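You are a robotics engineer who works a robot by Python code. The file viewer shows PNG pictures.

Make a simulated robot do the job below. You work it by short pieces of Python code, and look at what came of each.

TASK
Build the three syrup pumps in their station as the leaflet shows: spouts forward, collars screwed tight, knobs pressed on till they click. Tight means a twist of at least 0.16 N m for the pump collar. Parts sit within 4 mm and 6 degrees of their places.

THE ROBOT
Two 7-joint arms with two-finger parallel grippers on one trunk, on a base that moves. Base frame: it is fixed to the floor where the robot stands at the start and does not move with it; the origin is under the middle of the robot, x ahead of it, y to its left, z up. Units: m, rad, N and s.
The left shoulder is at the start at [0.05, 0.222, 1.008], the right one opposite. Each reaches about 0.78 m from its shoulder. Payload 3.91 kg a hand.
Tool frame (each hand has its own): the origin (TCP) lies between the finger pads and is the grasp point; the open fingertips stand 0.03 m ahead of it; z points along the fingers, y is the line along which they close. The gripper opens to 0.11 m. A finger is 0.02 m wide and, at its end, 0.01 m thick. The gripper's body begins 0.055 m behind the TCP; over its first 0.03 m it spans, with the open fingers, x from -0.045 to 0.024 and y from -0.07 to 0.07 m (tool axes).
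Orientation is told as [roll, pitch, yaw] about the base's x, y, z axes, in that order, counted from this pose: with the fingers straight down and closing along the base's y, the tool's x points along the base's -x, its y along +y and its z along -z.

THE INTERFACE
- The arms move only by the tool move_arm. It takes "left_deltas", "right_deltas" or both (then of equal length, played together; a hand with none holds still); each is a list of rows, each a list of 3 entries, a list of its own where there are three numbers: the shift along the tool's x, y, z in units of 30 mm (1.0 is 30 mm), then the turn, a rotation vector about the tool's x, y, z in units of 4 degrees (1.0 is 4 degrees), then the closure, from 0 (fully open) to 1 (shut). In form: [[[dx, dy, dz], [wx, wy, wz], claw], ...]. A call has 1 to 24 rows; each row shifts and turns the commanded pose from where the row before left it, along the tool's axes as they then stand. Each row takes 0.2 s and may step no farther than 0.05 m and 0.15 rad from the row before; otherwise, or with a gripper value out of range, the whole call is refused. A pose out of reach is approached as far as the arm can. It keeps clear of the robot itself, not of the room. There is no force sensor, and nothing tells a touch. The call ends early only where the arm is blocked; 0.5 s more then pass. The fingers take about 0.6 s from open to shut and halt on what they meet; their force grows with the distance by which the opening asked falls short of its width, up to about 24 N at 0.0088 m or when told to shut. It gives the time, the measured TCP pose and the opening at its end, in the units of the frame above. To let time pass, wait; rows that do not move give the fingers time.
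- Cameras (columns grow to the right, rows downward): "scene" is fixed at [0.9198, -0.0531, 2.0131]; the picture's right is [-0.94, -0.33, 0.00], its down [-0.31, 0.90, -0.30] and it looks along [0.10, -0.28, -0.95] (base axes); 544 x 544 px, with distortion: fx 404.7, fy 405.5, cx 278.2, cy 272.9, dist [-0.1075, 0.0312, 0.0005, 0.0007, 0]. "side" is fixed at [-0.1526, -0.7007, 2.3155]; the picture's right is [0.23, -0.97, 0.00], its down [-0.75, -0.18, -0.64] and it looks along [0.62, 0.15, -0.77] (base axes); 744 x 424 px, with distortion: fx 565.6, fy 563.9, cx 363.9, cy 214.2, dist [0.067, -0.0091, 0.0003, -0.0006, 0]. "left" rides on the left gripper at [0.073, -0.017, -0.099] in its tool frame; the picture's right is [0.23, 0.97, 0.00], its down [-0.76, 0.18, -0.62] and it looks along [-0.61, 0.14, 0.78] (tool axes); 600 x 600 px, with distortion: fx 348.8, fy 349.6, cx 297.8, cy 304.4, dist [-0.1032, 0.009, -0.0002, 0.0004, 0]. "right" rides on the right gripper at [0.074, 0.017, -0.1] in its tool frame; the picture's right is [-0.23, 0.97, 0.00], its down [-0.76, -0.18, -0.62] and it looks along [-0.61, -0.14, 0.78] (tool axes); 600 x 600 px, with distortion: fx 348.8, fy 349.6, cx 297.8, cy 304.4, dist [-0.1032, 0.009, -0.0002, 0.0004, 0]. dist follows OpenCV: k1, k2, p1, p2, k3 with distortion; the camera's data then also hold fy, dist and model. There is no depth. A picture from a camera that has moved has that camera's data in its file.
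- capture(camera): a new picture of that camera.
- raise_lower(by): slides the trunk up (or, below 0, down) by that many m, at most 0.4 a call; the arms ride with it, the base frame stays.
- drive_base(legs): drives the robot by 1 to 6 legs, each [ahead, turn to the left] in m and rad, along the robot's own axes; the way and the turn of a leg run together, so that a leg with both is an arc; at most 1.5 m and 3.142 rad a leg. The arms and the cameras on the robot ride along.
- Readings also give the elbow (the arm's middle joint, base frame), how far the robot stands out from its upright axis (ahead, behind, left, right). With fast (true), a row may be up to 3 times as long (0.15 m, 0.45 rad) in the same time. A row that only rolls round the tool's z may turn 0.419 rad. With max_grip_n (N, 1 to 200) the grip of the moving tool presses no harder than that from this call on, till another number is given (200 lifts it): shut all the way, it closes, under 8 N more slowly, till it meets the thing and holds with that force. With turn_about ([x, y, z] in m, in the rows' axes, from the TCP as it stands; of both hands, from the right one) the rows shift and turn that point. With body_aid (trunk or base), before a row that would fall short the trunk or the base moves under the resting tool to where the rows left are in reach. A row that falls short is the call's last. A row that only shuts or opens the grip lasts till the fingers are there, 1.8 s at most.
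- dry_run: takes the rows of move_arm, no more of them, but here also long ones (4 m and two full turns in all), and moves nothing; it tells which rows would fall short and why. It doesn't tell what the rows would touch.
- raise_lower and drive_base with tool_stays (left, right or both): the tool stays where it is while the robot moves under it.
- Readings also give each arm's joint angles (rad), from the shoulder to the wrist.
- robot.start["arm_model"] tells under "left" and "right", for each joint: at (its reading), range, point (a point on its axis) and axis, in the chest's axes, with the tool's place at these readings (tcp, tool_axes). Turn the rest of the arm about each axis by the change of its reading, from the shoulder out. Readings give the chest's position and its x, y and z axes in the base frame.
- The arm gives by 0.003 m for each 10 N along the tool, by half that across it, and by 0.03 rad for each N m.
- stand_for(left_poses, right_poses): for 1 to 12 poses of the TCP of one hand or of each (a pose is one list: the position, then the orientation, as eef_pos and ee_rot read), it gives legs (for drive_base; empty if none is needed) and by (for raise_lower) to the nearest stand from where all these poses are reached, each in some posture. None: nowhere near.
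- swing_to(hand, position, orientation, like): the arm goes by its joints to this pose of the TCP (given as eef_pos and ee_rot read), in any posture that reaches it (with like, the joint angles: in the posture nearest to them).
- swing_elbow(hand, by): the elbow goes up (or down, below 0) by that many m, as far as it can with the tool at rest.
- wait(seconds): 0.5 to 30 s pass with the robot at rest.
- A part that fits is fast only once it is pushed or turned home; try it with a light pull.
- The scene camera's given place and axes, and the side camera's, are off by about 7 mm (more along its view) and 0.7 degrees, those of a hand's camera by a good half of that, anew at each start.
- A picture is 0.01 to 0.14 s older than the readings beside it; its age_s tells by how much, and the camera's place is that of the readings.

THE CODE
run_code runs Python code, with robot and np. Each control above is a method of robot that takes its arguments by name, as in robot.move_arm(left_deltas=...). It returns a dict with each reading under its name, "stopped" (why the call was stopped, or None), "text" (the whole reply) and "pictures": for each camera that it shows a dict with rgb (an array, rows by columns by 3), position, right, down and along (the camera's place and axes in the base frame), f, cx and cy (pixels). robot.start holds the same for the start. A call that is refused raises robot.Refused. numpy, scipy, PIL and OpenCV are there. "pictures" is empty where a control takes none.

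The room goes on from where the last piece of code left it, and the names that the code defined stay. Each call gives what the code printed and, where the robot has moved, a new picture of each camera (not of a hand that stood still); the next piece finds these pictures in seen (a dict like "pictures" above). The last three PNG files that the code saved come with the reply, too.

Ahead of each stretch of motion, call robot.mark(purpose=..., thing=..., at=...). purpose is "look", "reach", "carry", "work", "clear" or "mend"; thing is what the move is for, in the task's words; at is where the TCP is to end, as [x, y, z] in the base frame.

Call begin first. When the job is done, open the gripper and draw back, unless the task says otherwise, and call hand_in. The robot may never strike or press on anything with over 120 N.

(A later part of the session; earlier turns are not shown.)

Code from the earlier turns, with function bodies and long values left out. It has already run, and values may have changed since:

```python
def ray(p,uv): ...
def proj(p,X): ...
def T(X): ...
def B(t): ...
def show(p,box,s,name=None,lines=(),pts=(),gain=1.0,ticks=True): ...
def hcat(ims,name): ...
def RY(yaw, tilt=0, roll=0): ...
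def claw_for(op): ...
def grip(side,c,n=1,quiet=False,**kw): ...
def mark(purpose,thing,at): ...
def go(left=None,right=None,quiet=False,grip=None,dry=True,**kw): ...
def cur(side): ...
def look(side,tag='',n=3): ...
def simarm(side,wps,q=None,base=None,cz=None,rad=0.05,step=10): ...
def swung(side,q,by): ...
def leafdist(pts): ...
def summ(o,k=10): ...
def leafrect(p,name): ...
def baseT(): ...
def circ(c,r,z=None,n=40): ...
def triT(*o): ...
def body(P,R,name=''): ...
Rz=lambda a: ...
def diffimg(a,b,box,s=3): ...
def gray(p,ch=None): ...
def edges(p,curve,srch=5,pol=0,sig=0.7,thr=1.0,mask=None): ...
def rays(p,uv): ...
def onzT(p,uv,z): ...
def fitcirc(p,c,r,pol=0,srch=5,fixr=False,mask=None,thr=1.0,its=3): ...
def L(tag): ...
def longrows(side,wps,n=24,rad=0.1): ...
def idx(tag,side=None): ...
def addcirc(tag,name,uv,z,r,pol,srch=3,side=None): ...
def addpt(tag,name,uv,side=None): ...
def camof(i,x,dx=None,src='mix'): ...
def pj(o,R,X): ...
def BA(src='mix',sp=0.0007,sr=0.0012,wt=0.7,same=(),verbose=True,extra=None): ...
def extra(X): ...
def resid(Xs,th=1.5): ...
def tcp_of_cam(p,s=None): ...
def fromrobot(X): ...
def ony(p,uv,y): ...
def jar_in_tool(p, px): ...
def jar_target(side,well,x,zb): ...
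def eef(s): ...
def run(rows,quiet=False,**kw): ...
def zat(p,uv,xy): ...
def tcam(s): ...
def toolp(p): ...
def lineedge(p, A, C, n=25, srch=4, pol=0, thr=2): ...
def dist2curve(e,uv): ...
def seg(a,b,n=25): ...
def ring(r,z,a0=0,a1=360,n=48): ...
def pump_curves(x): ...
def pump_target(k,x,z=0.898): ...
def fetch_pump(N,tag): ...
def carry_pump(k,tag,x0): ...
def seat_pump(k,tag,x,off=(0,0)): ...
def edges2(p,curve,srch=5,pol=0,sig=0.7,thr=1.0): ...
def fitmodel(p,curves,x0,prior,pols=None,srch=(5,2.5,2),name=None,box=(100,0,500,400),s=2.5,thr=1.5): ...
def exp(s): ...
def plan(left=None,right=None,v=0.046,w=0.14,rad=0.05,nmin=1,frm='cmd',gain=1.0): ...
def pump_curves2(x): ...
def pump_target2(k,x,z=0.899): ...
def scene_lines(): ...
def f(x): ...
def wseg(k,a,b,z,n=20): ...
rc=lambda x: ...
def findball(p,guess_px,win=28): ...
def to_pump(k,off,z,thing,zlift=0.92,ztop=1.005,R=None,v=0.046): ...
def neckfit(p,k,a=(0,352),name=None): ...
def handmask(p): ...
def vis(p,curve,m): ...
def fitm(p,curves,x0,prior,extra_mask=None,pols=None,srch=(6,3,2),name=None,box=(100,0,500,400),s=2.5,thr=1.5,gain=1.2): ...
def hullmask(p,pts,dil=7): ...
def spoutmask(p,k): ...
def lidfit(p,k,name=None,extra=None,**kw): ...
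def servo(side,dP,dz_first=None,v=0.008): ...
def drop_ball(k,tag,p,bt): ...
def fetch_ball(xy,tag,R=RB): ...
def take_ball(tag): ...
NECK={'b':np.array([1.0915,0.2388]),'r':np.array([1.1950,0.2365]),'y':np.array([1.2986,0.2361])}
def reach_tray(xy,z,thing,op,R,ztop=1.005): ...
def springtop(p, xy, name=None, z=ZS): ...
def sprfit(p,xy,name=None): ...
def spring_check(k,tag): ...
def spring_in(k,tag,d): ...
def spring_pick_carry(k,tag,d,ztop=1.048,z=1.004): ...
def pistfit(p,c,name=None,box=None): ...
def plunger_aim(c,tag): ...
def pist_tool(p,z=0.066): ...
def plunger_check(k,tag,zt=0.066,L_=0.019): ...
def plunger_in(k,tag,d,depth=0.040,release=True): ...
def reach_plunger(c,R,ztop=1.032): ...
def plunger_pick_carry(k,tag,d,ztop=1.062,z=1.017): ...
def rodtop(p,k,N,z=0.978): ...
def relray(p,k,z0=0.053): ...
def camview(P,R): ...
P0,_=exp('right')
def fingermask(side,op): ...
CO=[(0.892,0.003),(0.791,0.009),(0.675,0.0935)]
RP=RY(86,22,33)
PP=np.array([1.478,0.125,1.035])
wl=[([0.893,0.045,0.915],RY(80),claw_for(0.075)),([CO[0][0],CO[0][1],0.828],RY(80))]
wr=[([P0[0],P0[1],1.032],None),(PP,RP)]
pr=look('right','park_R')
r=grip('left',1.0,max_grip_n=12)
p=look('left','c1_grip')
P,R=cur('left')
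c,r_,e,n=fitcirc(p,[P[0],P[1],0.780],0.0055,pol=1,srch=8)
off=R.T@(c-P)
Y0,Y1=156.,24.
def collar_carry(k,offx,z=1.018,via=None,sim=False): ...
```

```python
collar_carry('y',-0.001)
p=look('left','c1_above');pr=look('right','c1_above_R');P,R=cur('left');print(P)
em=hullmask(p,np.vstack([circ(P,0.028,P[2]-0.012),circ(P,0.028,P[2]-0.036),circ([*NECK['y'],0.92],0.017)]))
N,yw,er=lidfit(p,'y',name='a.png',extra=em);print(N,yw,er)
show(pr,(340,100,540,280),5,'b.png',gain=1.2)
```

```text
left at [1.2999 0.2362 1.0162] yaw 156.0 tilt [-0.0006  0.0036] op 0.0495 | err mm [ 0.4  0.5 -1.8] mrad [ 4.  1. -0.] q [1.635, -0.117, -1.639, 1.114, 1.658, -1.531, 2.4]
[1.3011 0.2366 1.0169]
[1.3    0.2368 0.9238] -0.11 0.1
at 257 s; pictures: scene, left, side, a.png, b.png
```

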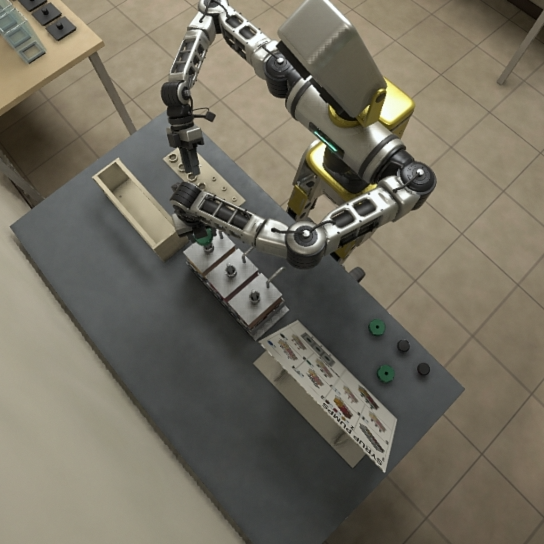

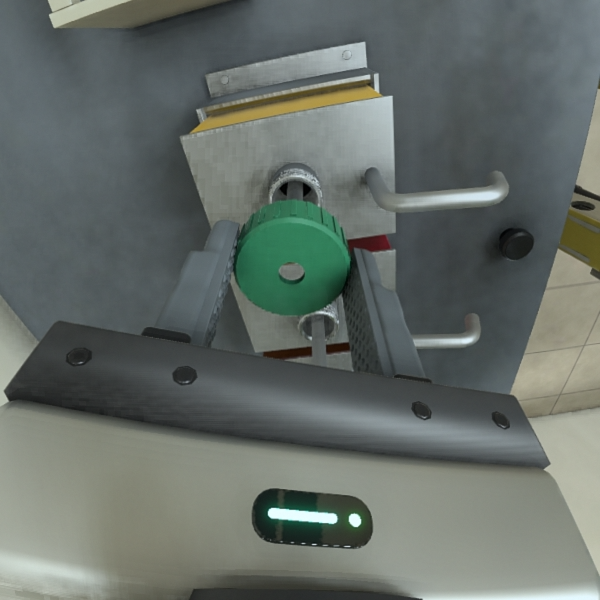

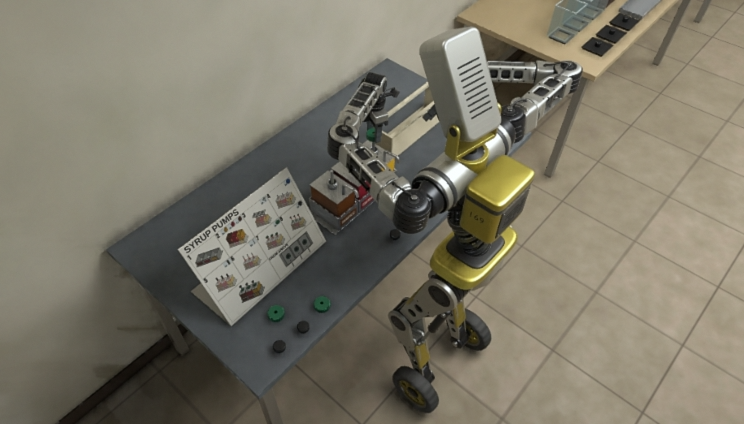

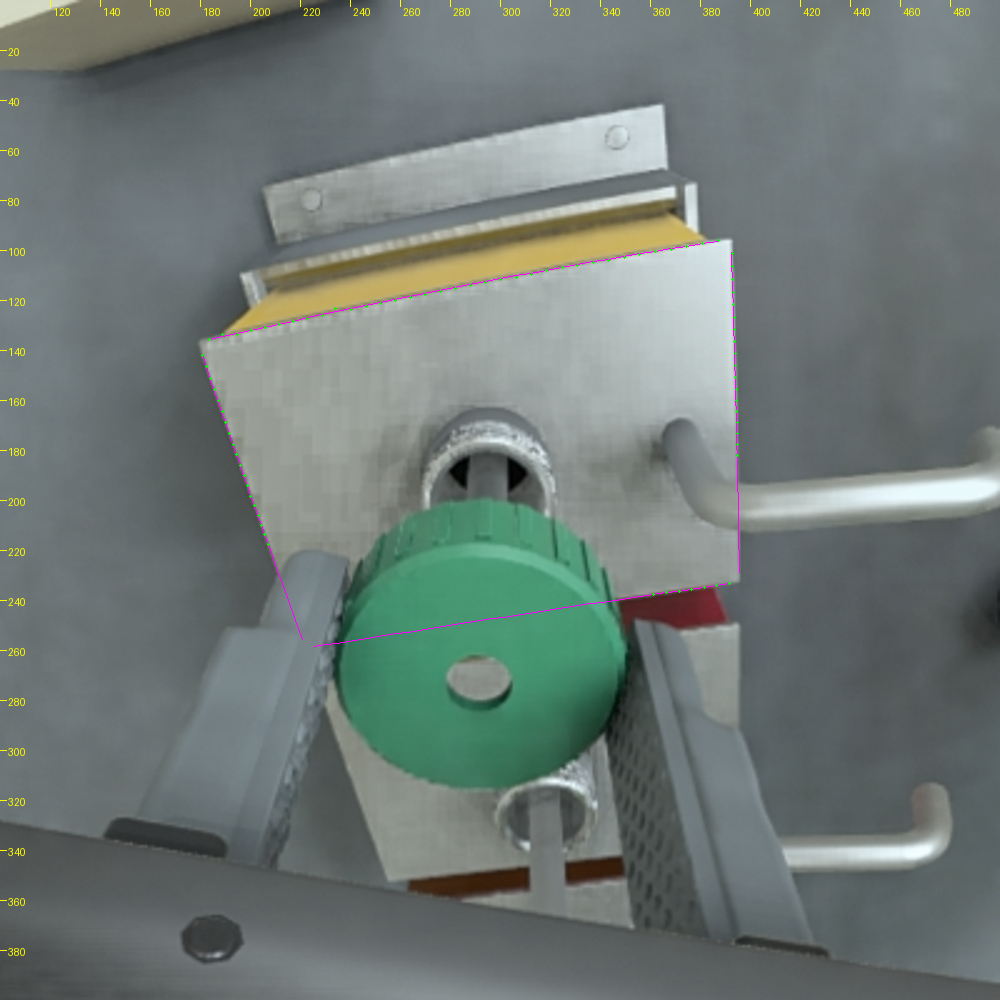

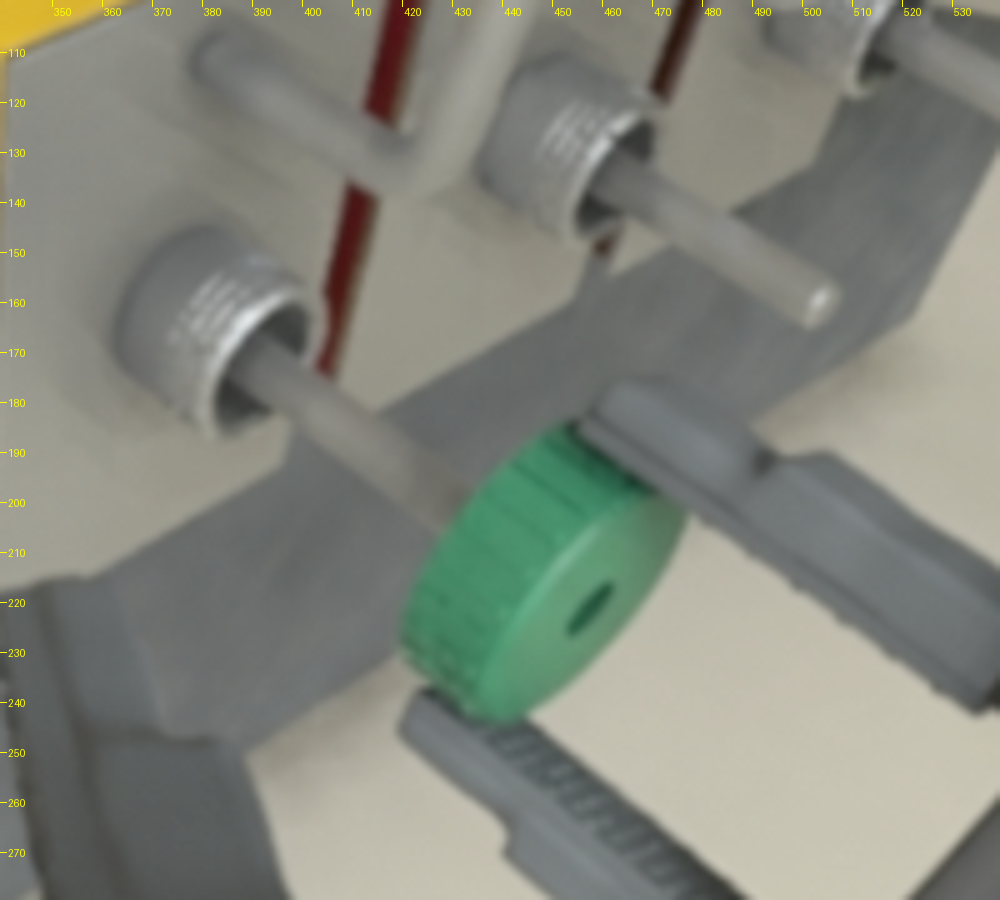

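```python
def lidfitR(pr,k,P=None,name=None):
    em=np.zeros((600,600),bool)
    for kk in 'bry':
        em|=spoutmask(pr,kk)|hullmask(pr,np.vstack([circ([*NECK[kk],0.9],0.017),circ([*NECK[kk],0.923],0.017)]),dil=3)|hullmask(pr,np.vstack([circ([*NECK[kk],0.92],0.006),circ([*NECK[kk],0.98],0.006)]),dil=3)
    if P is not None: em|=hullmask(pr,np.vstack([circ(P,0.042,P[2]+0.05),circ(P,0.036,P[2]-0.036)]))
    return lidfit(pr,k,extra=em,name=name,box=(300,0,600,300),s=3.3,srch=(4,2.5,2))
def rayT(p,c):
    o=T(np.array(p['position']));return o,(c-o)/np.linalg.norm(c-o)
def tri_rel(*rs):
    A=np.zeros((3,3));b_=np.zeros(3)
    for o,d in rs: M=np.eye(3)-np.outer(d,d);A+=M;b_+=M@o
    X=np.linalg.solve(A,b_);return X,[float(np.linalg.norm(np.cross(X-o,d))) for o,d in rs]
def darkcen(p,uv,rad=6):
    u,v=np.round(uv).astype(int);g=p['rgb'][v-rad:v+rad+1,u-rad:u+rad+1,1].astype(float);w=np.clip(np.median(g)-g-8,0,None)
    yy,xx=np.mgrid[-rad:rad+1,-rad:rad+1];return np.array([u+(w*xx).sum()/w.sum(),v+(w*yy).sum()/w.sum()])
NR,ywR,erR=lidfitR(pr,'y',P,name='a.png');print(NR,ywR,erR)
pr0=L('park_R');NR0,_,_=lidfitR(pr0,'y');print(NR0)
cR,rR,eR,_=fitcirc(pr0,NR0+[0,0,0.0524],0.0049,pol=0,srch=2,fixr=True);print('rod top by right cam',(cR-NR0)*1e3,eR)
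cL,rL,eL,_=fitcirc(p,P+R@[-0.001,0,0.015],0.0055,pol=0,srch=2);print(cL,rL,eL)
uv=darkcen(pr,(457.5,221.3));print(uv)
o,d=ray(pr,uv);oL,dL=rayT(p,cL)
X,e=tri_rel((T(o)-NR,T(d)),(oL-N,dL));print('hole rel neck mm',X*1e3,e,'in tool',R.T@(X+N-P)*1e3)
a=show(pr,(400,160,500,260),8,lines=[circ(NR+X,0.0055),circ(NR+X,0.025),circ(NR+X-[0,0,.02],0.025),circ(NR+[0,0,0.0524],0.005)]);b=show(pr0,(400,160,500,260),8,lines=[circ(NR0+[0,0,0.0524],0.005)]);hcat([a,b],'b.png')
```

```text
[1.3048 0.2305 0.9272] -0.06 0.14
[1.3046 0.2308 0.9268]
rod top by right cam [-0.0325 -0.9906 52.4   ] 0.9866252925116317
[1.3    0.2372 1.0019] 0.005681607852435716 0.049202053073729365
[457.8583 221.1054]
hole rel neck mm [-1.3436  0.5317 76.353 ] [0.00022640639401559038, 0.00022640639401557116] in tool [-2.5615  0.3073 16.7661]
at 257 s; pictures: a.png, b.png
```

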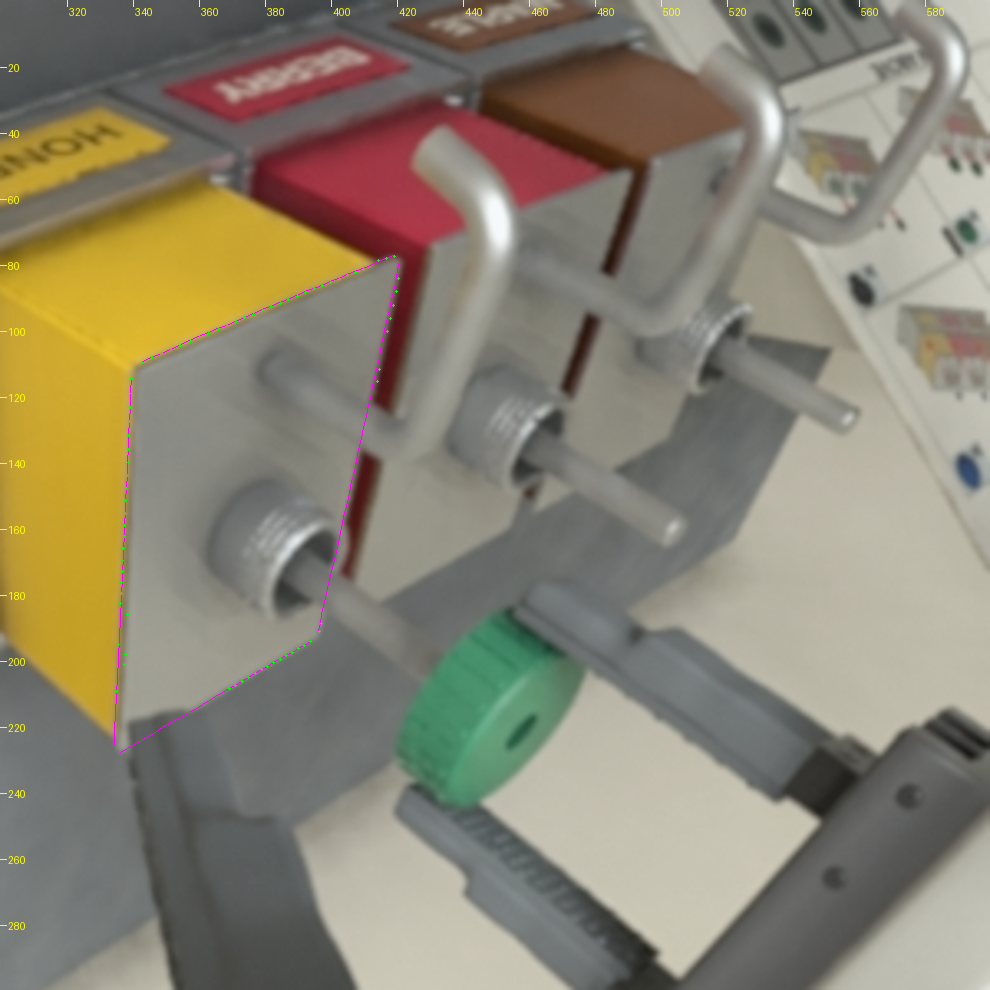

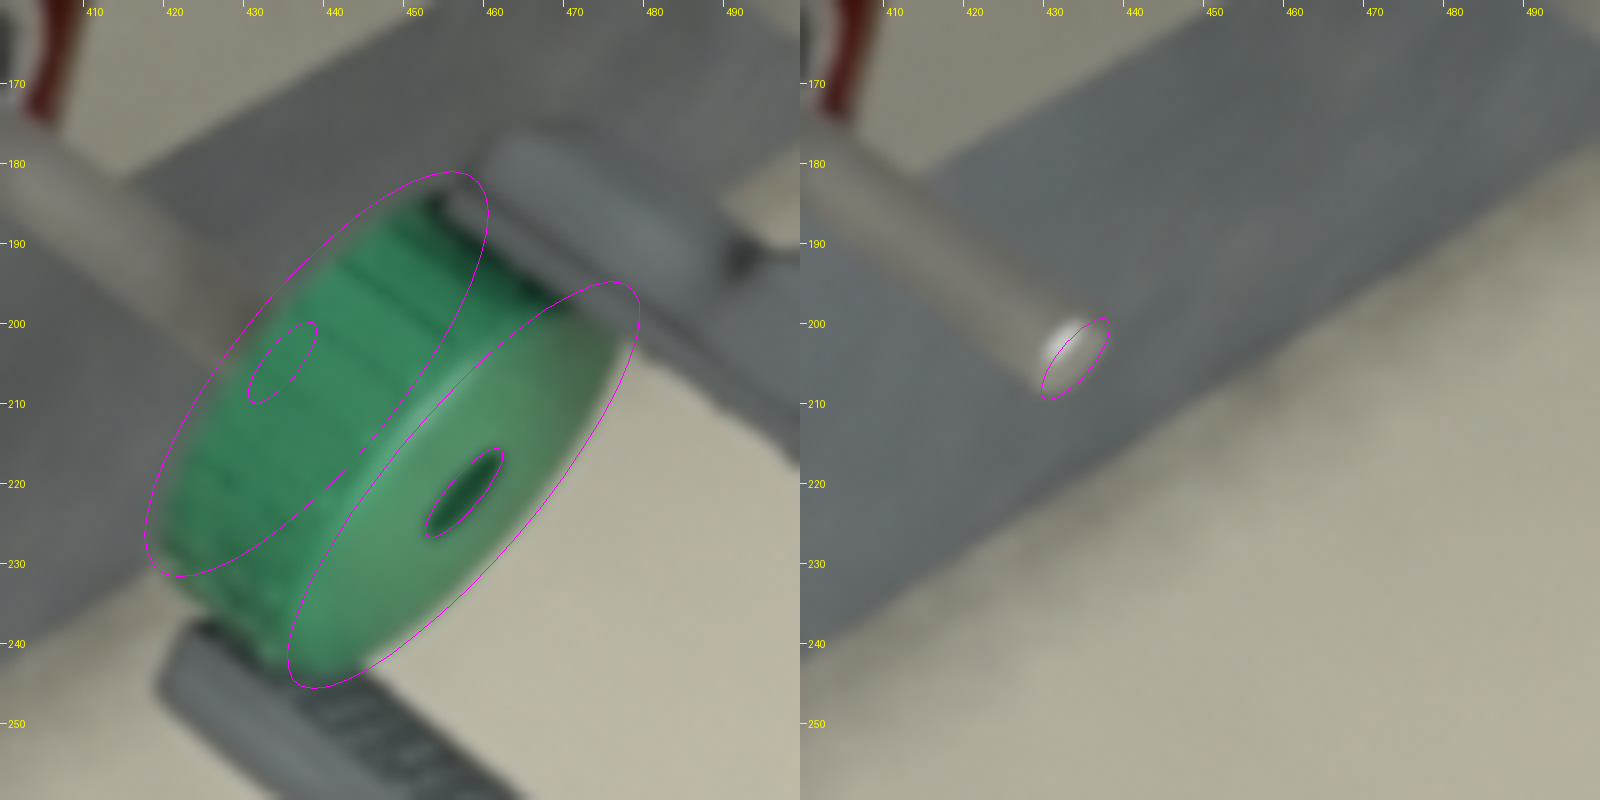

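```python
mark('carry','pump collar',[1.2995,0.2357,0.948])
servo('left',[0.0003,-0.0001,-0.040],v=0.011)
def cmask(p,P): return hullmask(p,np.vstack([circ(P,0.028,P[2]-0.010),circ(P,0.028,P[2]-0.037)]))|hullmask(p,np.vstack([circ(P,0.008,0.92),circ(P,0.008,0.98)]))|hullmask(p,np.vstack([circ(P,0.018,0.9),circ(P,0.018,0.925)]))
def cview(k,tag,zt=0.0145):
    p=look('left',tag);pr=look('right',tag+'_R');P,R=cur('left')
    N,yw,er=lidfit(p,k,extra=cmask(p,P));print('TCP-N mm',((P-N)*1e3).round(1),'N',N,yw,er)
    a=show(p,(190,140,400,350),4.4,gain=1.2)
    c=proj(pr,B([*NECK[k],0.945]))[0].round().astype(int);b=show(pr,(c[0]-55,c[1]-55,c[0]+55,c[1]+55),8.4,gain=1.2);hcat([a,b],'a.png')
    return p,pr,P,R,N
p,pr,P,R,N=cview('y','c1_rod')
```

```text
left at [1.3    0.2363 0.979 ] yaw 156.0 tilt [-0.0011  0.0049] op 0.0495 | err mm [0.2 0.7 1. ] mrad [ 5.  1. -0.] q 
TCP-N mm [ 1.1  0.2 55.8] N [1.2998 0.237  0.9227] -0.04 0.09
at 258 s; pictures: scene, left, side, a.png
```

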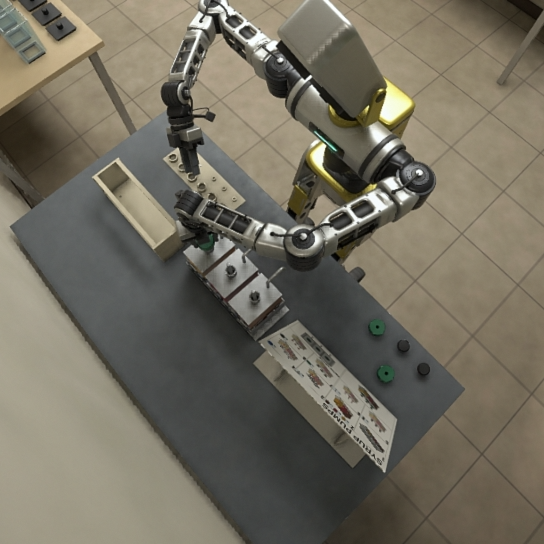

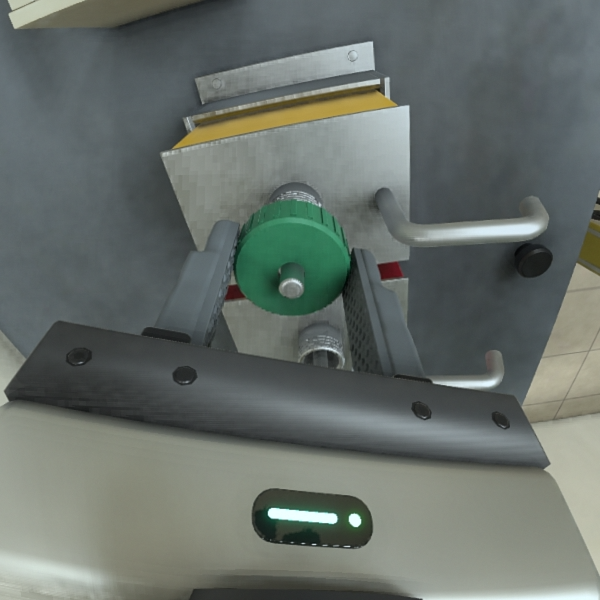

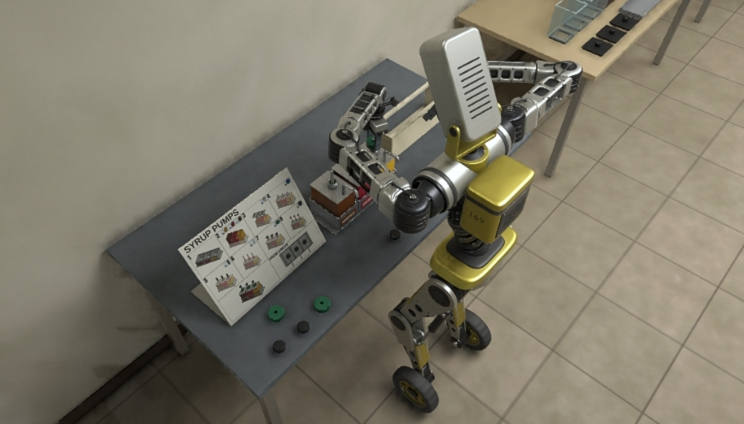

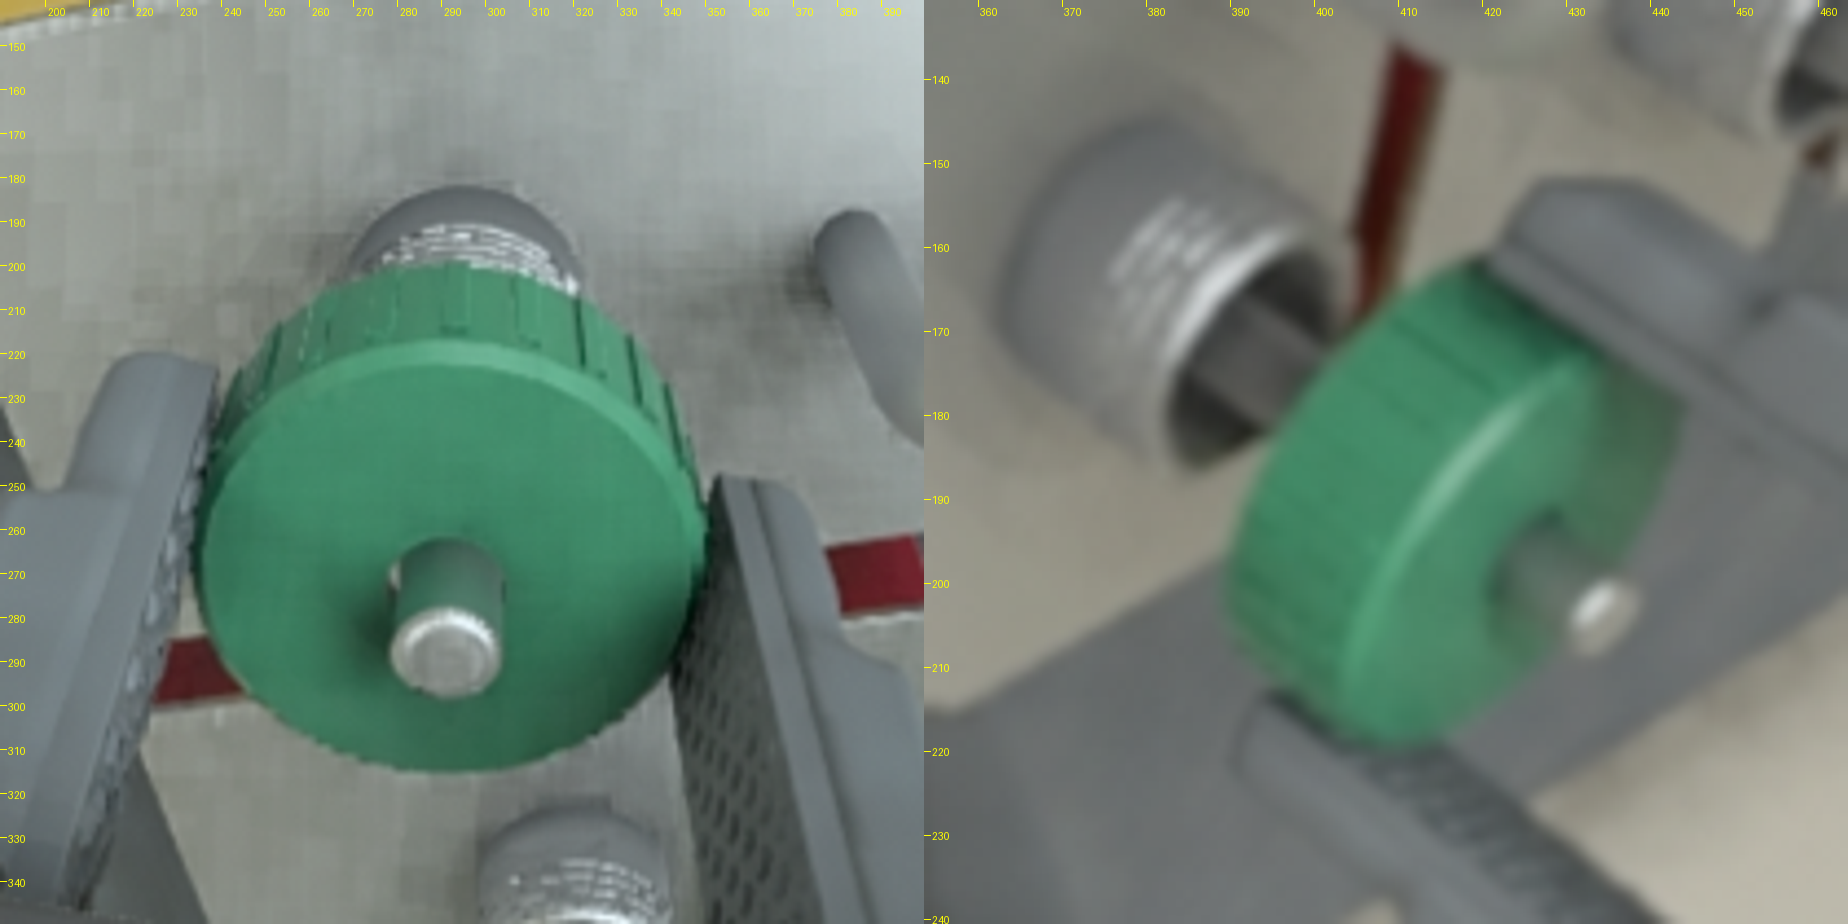

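```python
servo('left',[-0.0001,-0.0004,-0.028],v=0.009)
p,pr,P,R,N=cview('y','c1_d1')
def holepx(p):
    P,R=cur('left');q=toolp(p)
    cv=lambda x:[ring(0.0243,0,110,250,30)+[x[0],x[1],0.0150]]
    return fitm(q,cv,[-0.001,0],[.004,.002],srch=(5,2,2))
print(holepx(L('c1_rod')),holepx(p))
```

```text
left at [1.2999 0.236  0.953 ] yaw 156.0 tilt [-0.0001  0.0022] op 0.0495 | err mm [0.2 0.8 3. ] mrad [ 2.  0. -0.] q 
TCP-N mm [ 1.1 -0.7 30.3] N [1.2992 0.2373 0.9236] -0.07 0.08
(array([-0.0007, -0.0005]), 0.2624402170764305) (array([-0.0012,  0.    ]), 0.39727563846256525)
at 259 s; pictures: scene, left, side, a.png
```

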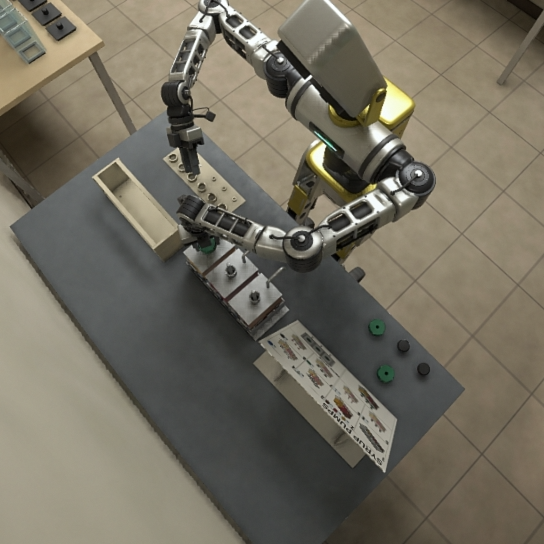

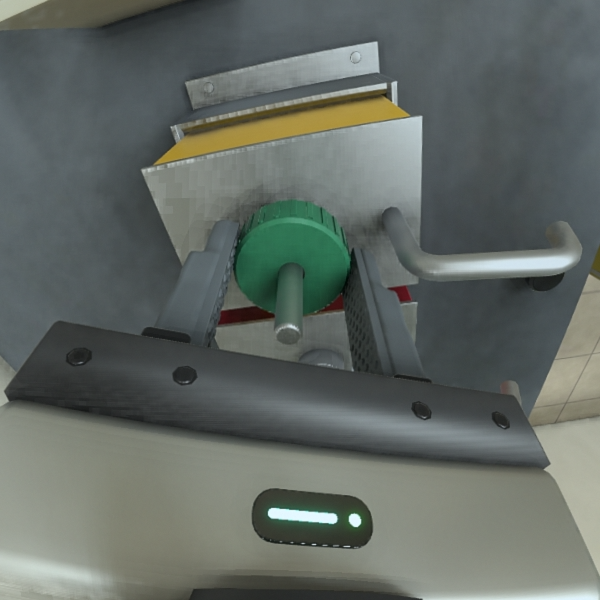

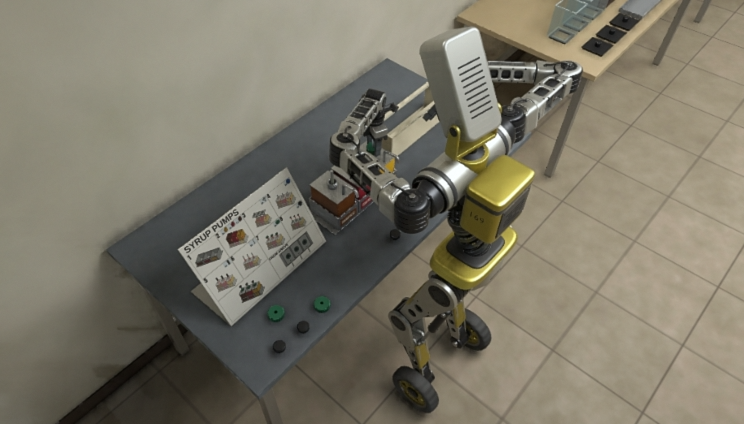

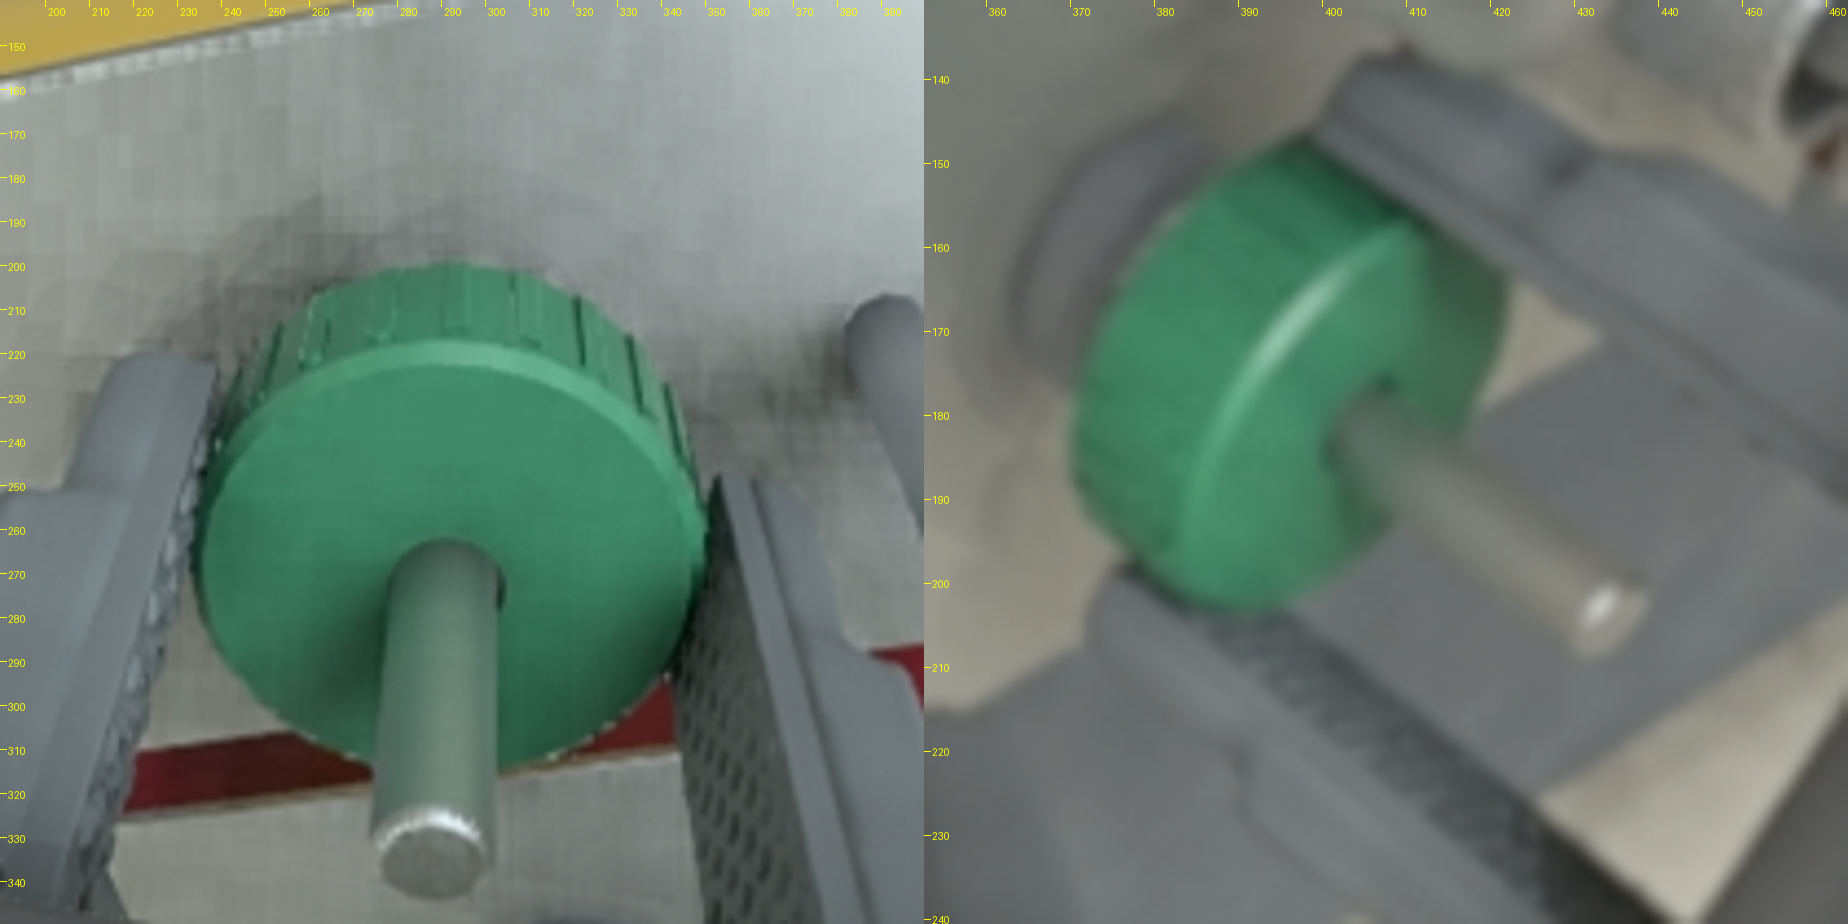

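```python
def yaw_of(R): return np.degrees(np.arctan2(-R[1,0],-R[0,0]))
def arc(y1,dz,off=(0,0),claw=None,w=0.145,dxy=(0,0),**kw):
    P,R=exp('left');y0=yaw_of(R);o=np.array([off[0],off[1],0]);C=P+R@o;n=int(np.ceil(abs(y1-y0)/12));wp=[]
    for i in range(1,n+1):
        t=i/n;Ri=RY(y0+(y1-y0)*t);wp.append((C-Ri@o+np.array([dxy[0],dxy[1],dz])*t,Ri,claw))
    return go(left=wp,w=w,rad=1e-5,**kw)
mark('work','pump collar',[1.2995,0.2357,0.949])
arc(Y1,-0.0005,off=(-0.001,0))
p,pr,P,R,N=cview('y','c1_s1')
```

```text
left at [1.2974 0.2364 0.9526] yaw 24.1 tilt [ 0.0053 -0.002 ] op 0.0495 | err mm [-0.5  1.2  3.1] mrad [-2. -5.  3.] q [1.511, -0.113, -1.689, 1.108, 1.569, -1.438, 0.094]
TCP-N mm [-1.5 -0.6 29. ] N [1.2999 0.2373 0.9237] -0.1 0.13
at 263 s; pictures: scene, left, side, a.png
```

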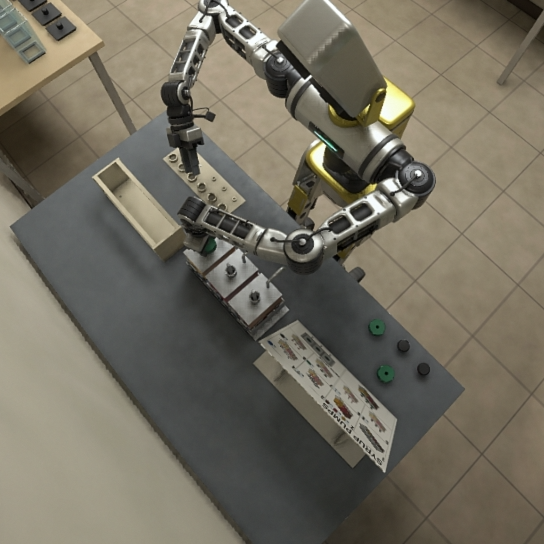

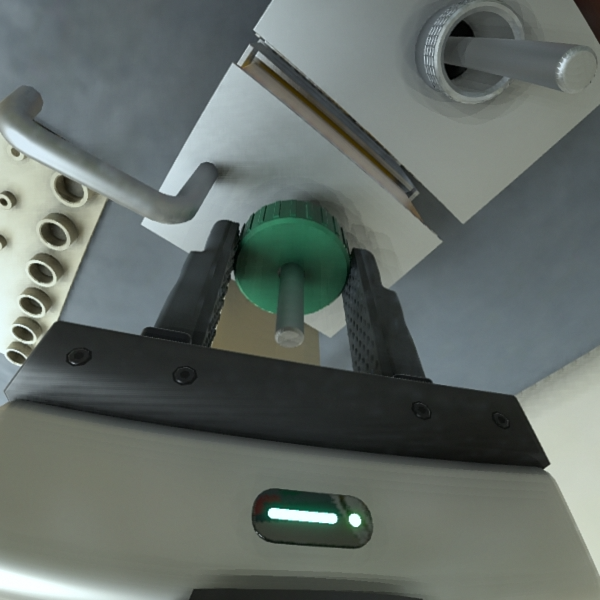

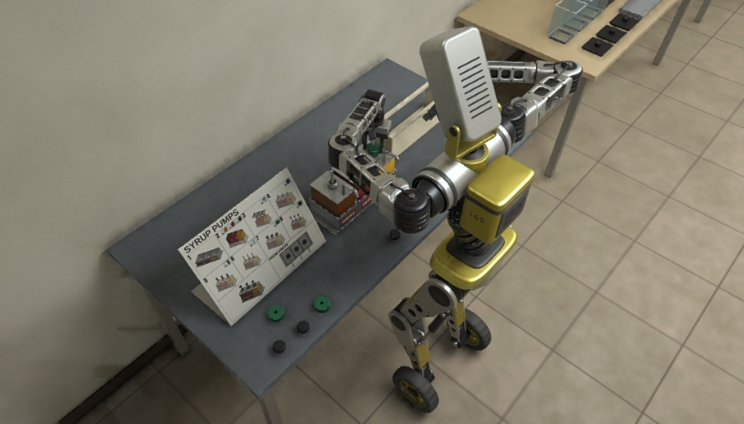

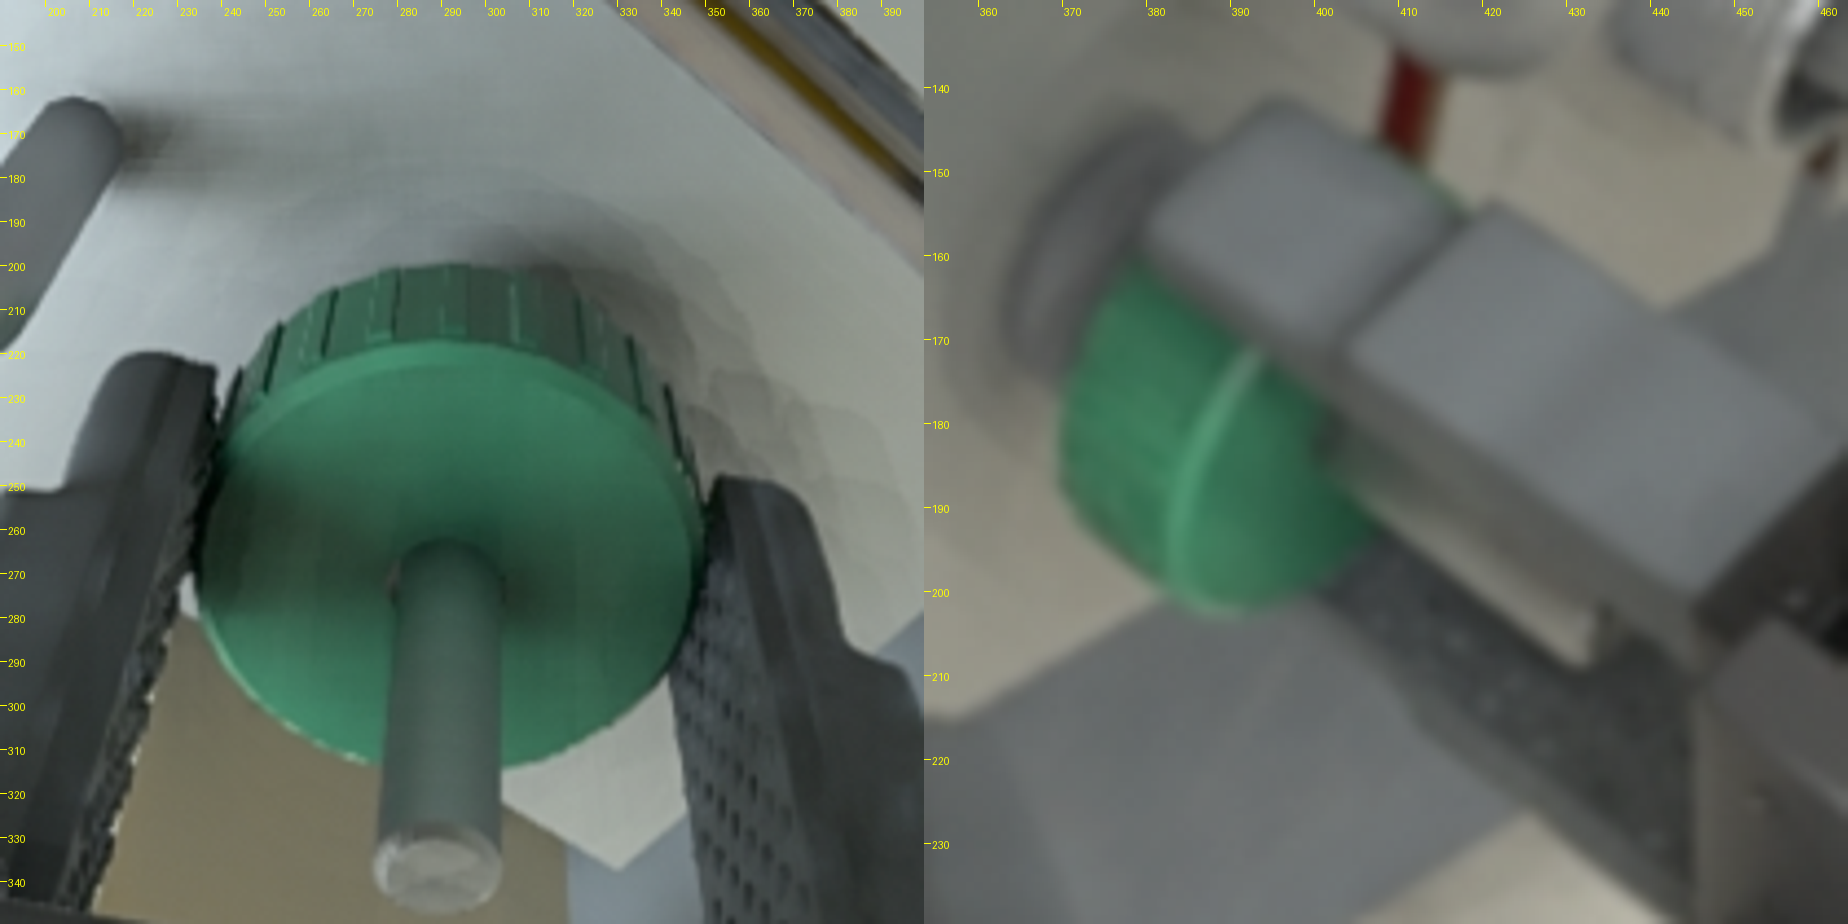

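```python
Y0,Y1=158.,22.
def rollrows(deg,claw,shift=(0,0,0),top=0.41):
    a=np.radians(abs(deg));s=np.sign(deg);rest=a-0.14;n=int(np.ceil(rest/top+0.5));pr_=np.ones(n);pr_[-1]=0.5;pr_=pr_/pr_.sum()*rest
    P,R=exp('left');sh=(R.T@np.array(shift,float))/0.03
    return [[sh.tolist(),[0,0,s*0.14/np.radians(4)],claw]]+[[[0,0,0],[0,0,float(s*x/np.radians(4))],claw] for x in pr_]
OPC=claw_for(0.0585)
def back(to=None,y=None):
    P,R=exp('left');y=Y0 if y is None else y;sh=np.zeros(3) if to is None else np.array(to)-P
    return run({'left_deltas':[[[0,0,0],[0,0,0],OPC]]+rollrows(yaw_of(R)-y,OPC,sh)},quiet=True)
def turn(g=12,y=None,dz=-0.0013,top=0.41):
    P,R=exp('left');y=Y1 if y is None else y
    return run({'left_deltas':[[[0,0,0],[0,0,0],1.0]]+rollrows(yaw_of(R)-y,1.0,(0,0,dz),top)},quiet=True,max_grip_n=g)
def colpose(p,N):
    # collar top from its near and far outline, axis held on the neck
    P,R=cur('left')
    cv=lambda x:[B(ring(0.0236,0,a0,a1,16)@Rz(yaw_of(R)-90).T+[N[0],N[1],N[2]+x[0]]) for a0,a1 in((35,70),(110,145))]
    return cv
print(exp('left')[0])
CC=np.array([1.2988,0.2357])
back(to=[*CC,exp('left')[0][2]])
p,pr,P,R,N=cview('y','c1_b2')
```

```text
[1.2979 0.2352 0.9495]
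left at [1.2994 0.2372 0.9506] yaw 158.4 tilt [-0.0026 -0.0011] op 0.0585 | err mm [0.6 1.5 1.1] mrad [-1.  3.  8.] q 
TCP-N mm [ 0.3  0.5 28.2] N [1.2991 0.2385 0.9229] 0.02 0.07
at 265 s; pictures: scene, left, side, a.png
```

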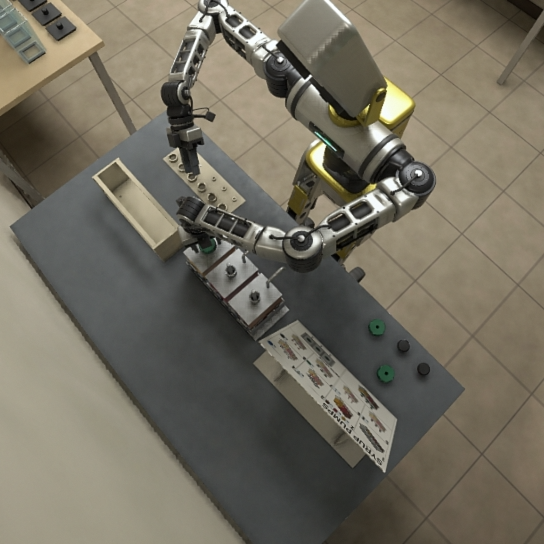

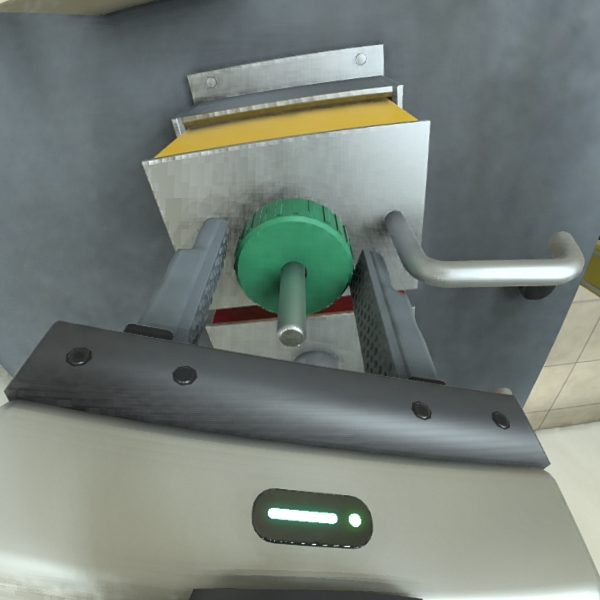

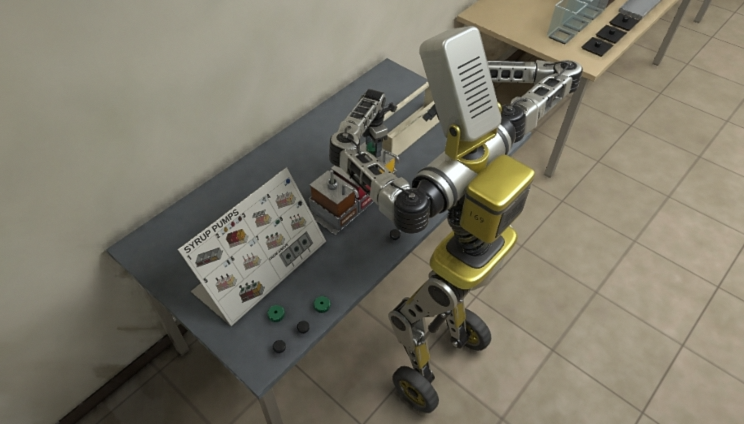

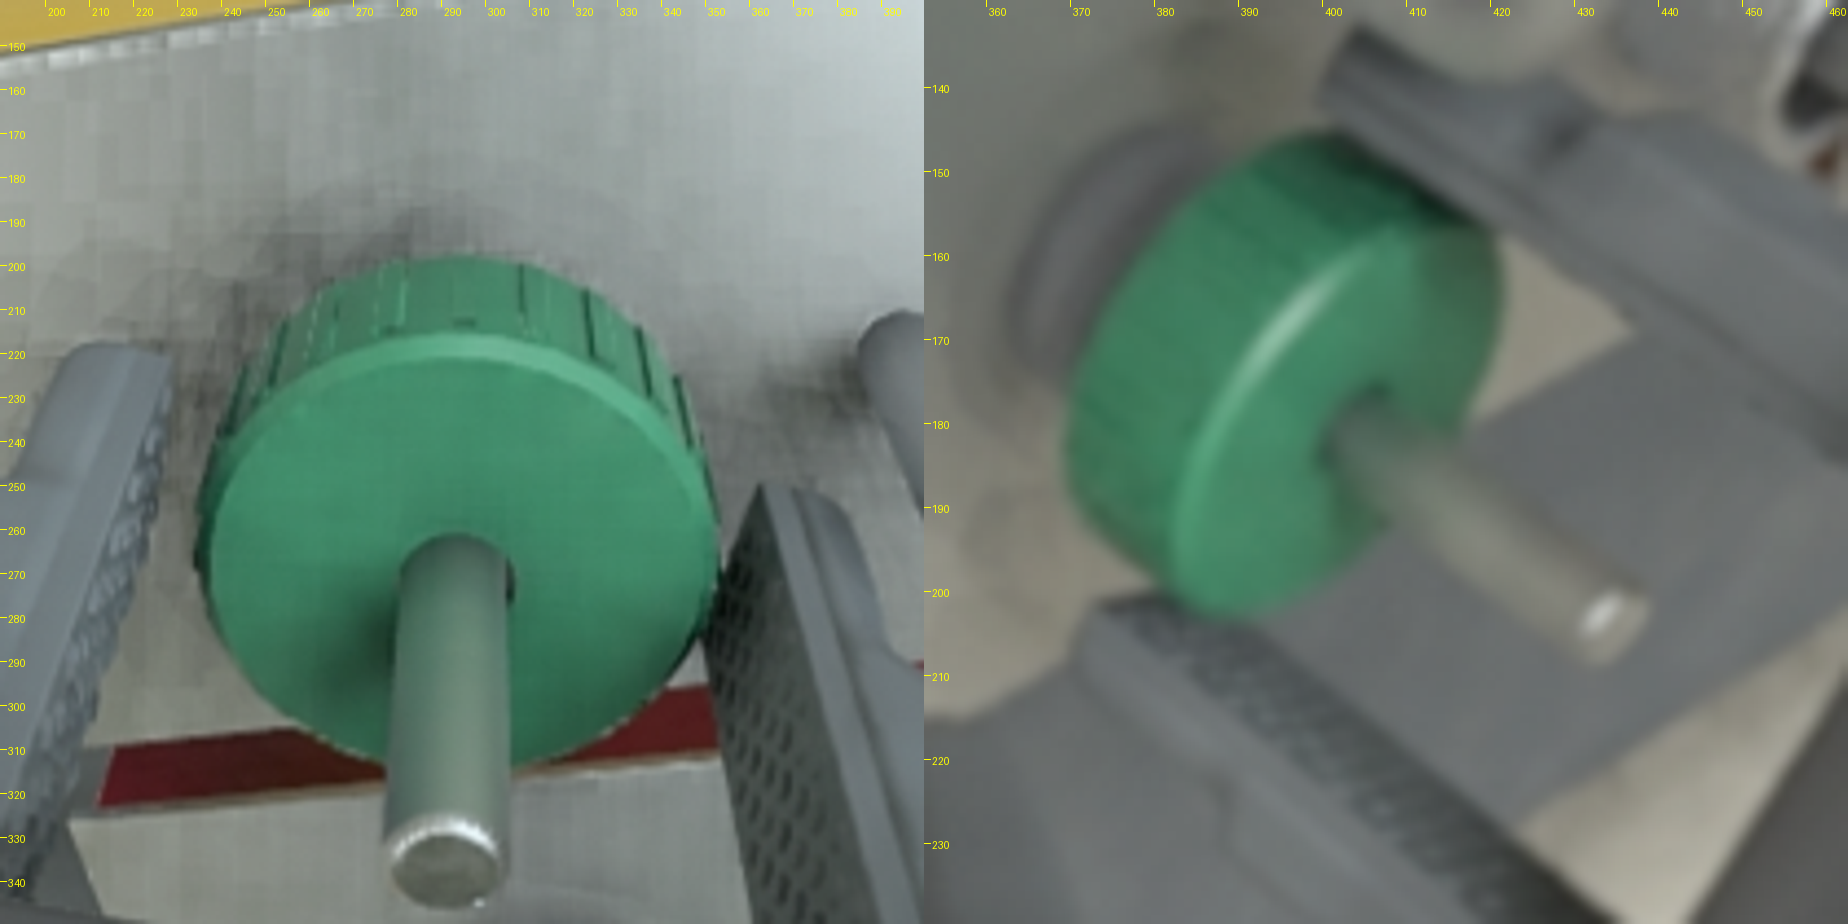

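```python
from scipy.ndimage import map_coordinates
def colh(pr,k,az=(5,15,25,35),dbg=False):
    # height of the collar's lower rim in the (resting) right camera; az: bench azimuths of the rim points
    a=pr['rgb'].astype(float);g=a[...,1]-(a[...,0]+a[...,2])/2;out=[]
    for A in az:
        zs=np.arange(0.893,0.935,0.0001);X=np.stack([NECK[k][0]+0.0245*np.cos(np.radians(A))+0*zs,NECK[k][1]+0.0245*np.sin(np.radians(A))+0*zs,zs],1)
        uv=proj(PRREF,B(X));s=map_coordinates(g,[uv[:,1],uv[:,0]],order=1);hi=np.percentile(s,85);lo=np.median(s[:15]);i=np.argmax(s>(hi+lo)/2);out.append(zs[i])
    return (np.array(out)*1e3).round(1)
PRREF=L('park_R')
for t in ('c1_d1_R','c1_s1_R','c1_b2_R'): print(t,colh(L(t),'y',az=(-30,-20,-10,0,10)))
turn(12)
p,pr,P,R,N=cview('y','c1_s2');print(colh(pr,'y',az=(-30,-20,-10,0,10)))
```

```text
c1_d1_R [920.2 920.4 920.4 920.7 921. ]
c1_s1_R [919.4 919.9 919.7 919.8 920.3]
c1_b2_R [919.2 919.2 919.4 919.6 919.5]
left at [1.2988 0.2364 0.9502] yaw 21.9 tilt [0.0024 0.002 ] op 0.0485 | err mm [0.  0.7 2. ] mrad [ 2. -2. -3.] q 
TCP-N mm [-0.2 -0.  27. ] N [1.2998 0.2378 0.9238] -0.24 0.13
[918.2 918.3 918.3 918.5 918.6]
at 268 s; pictures: scene, left, side, a.png
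```

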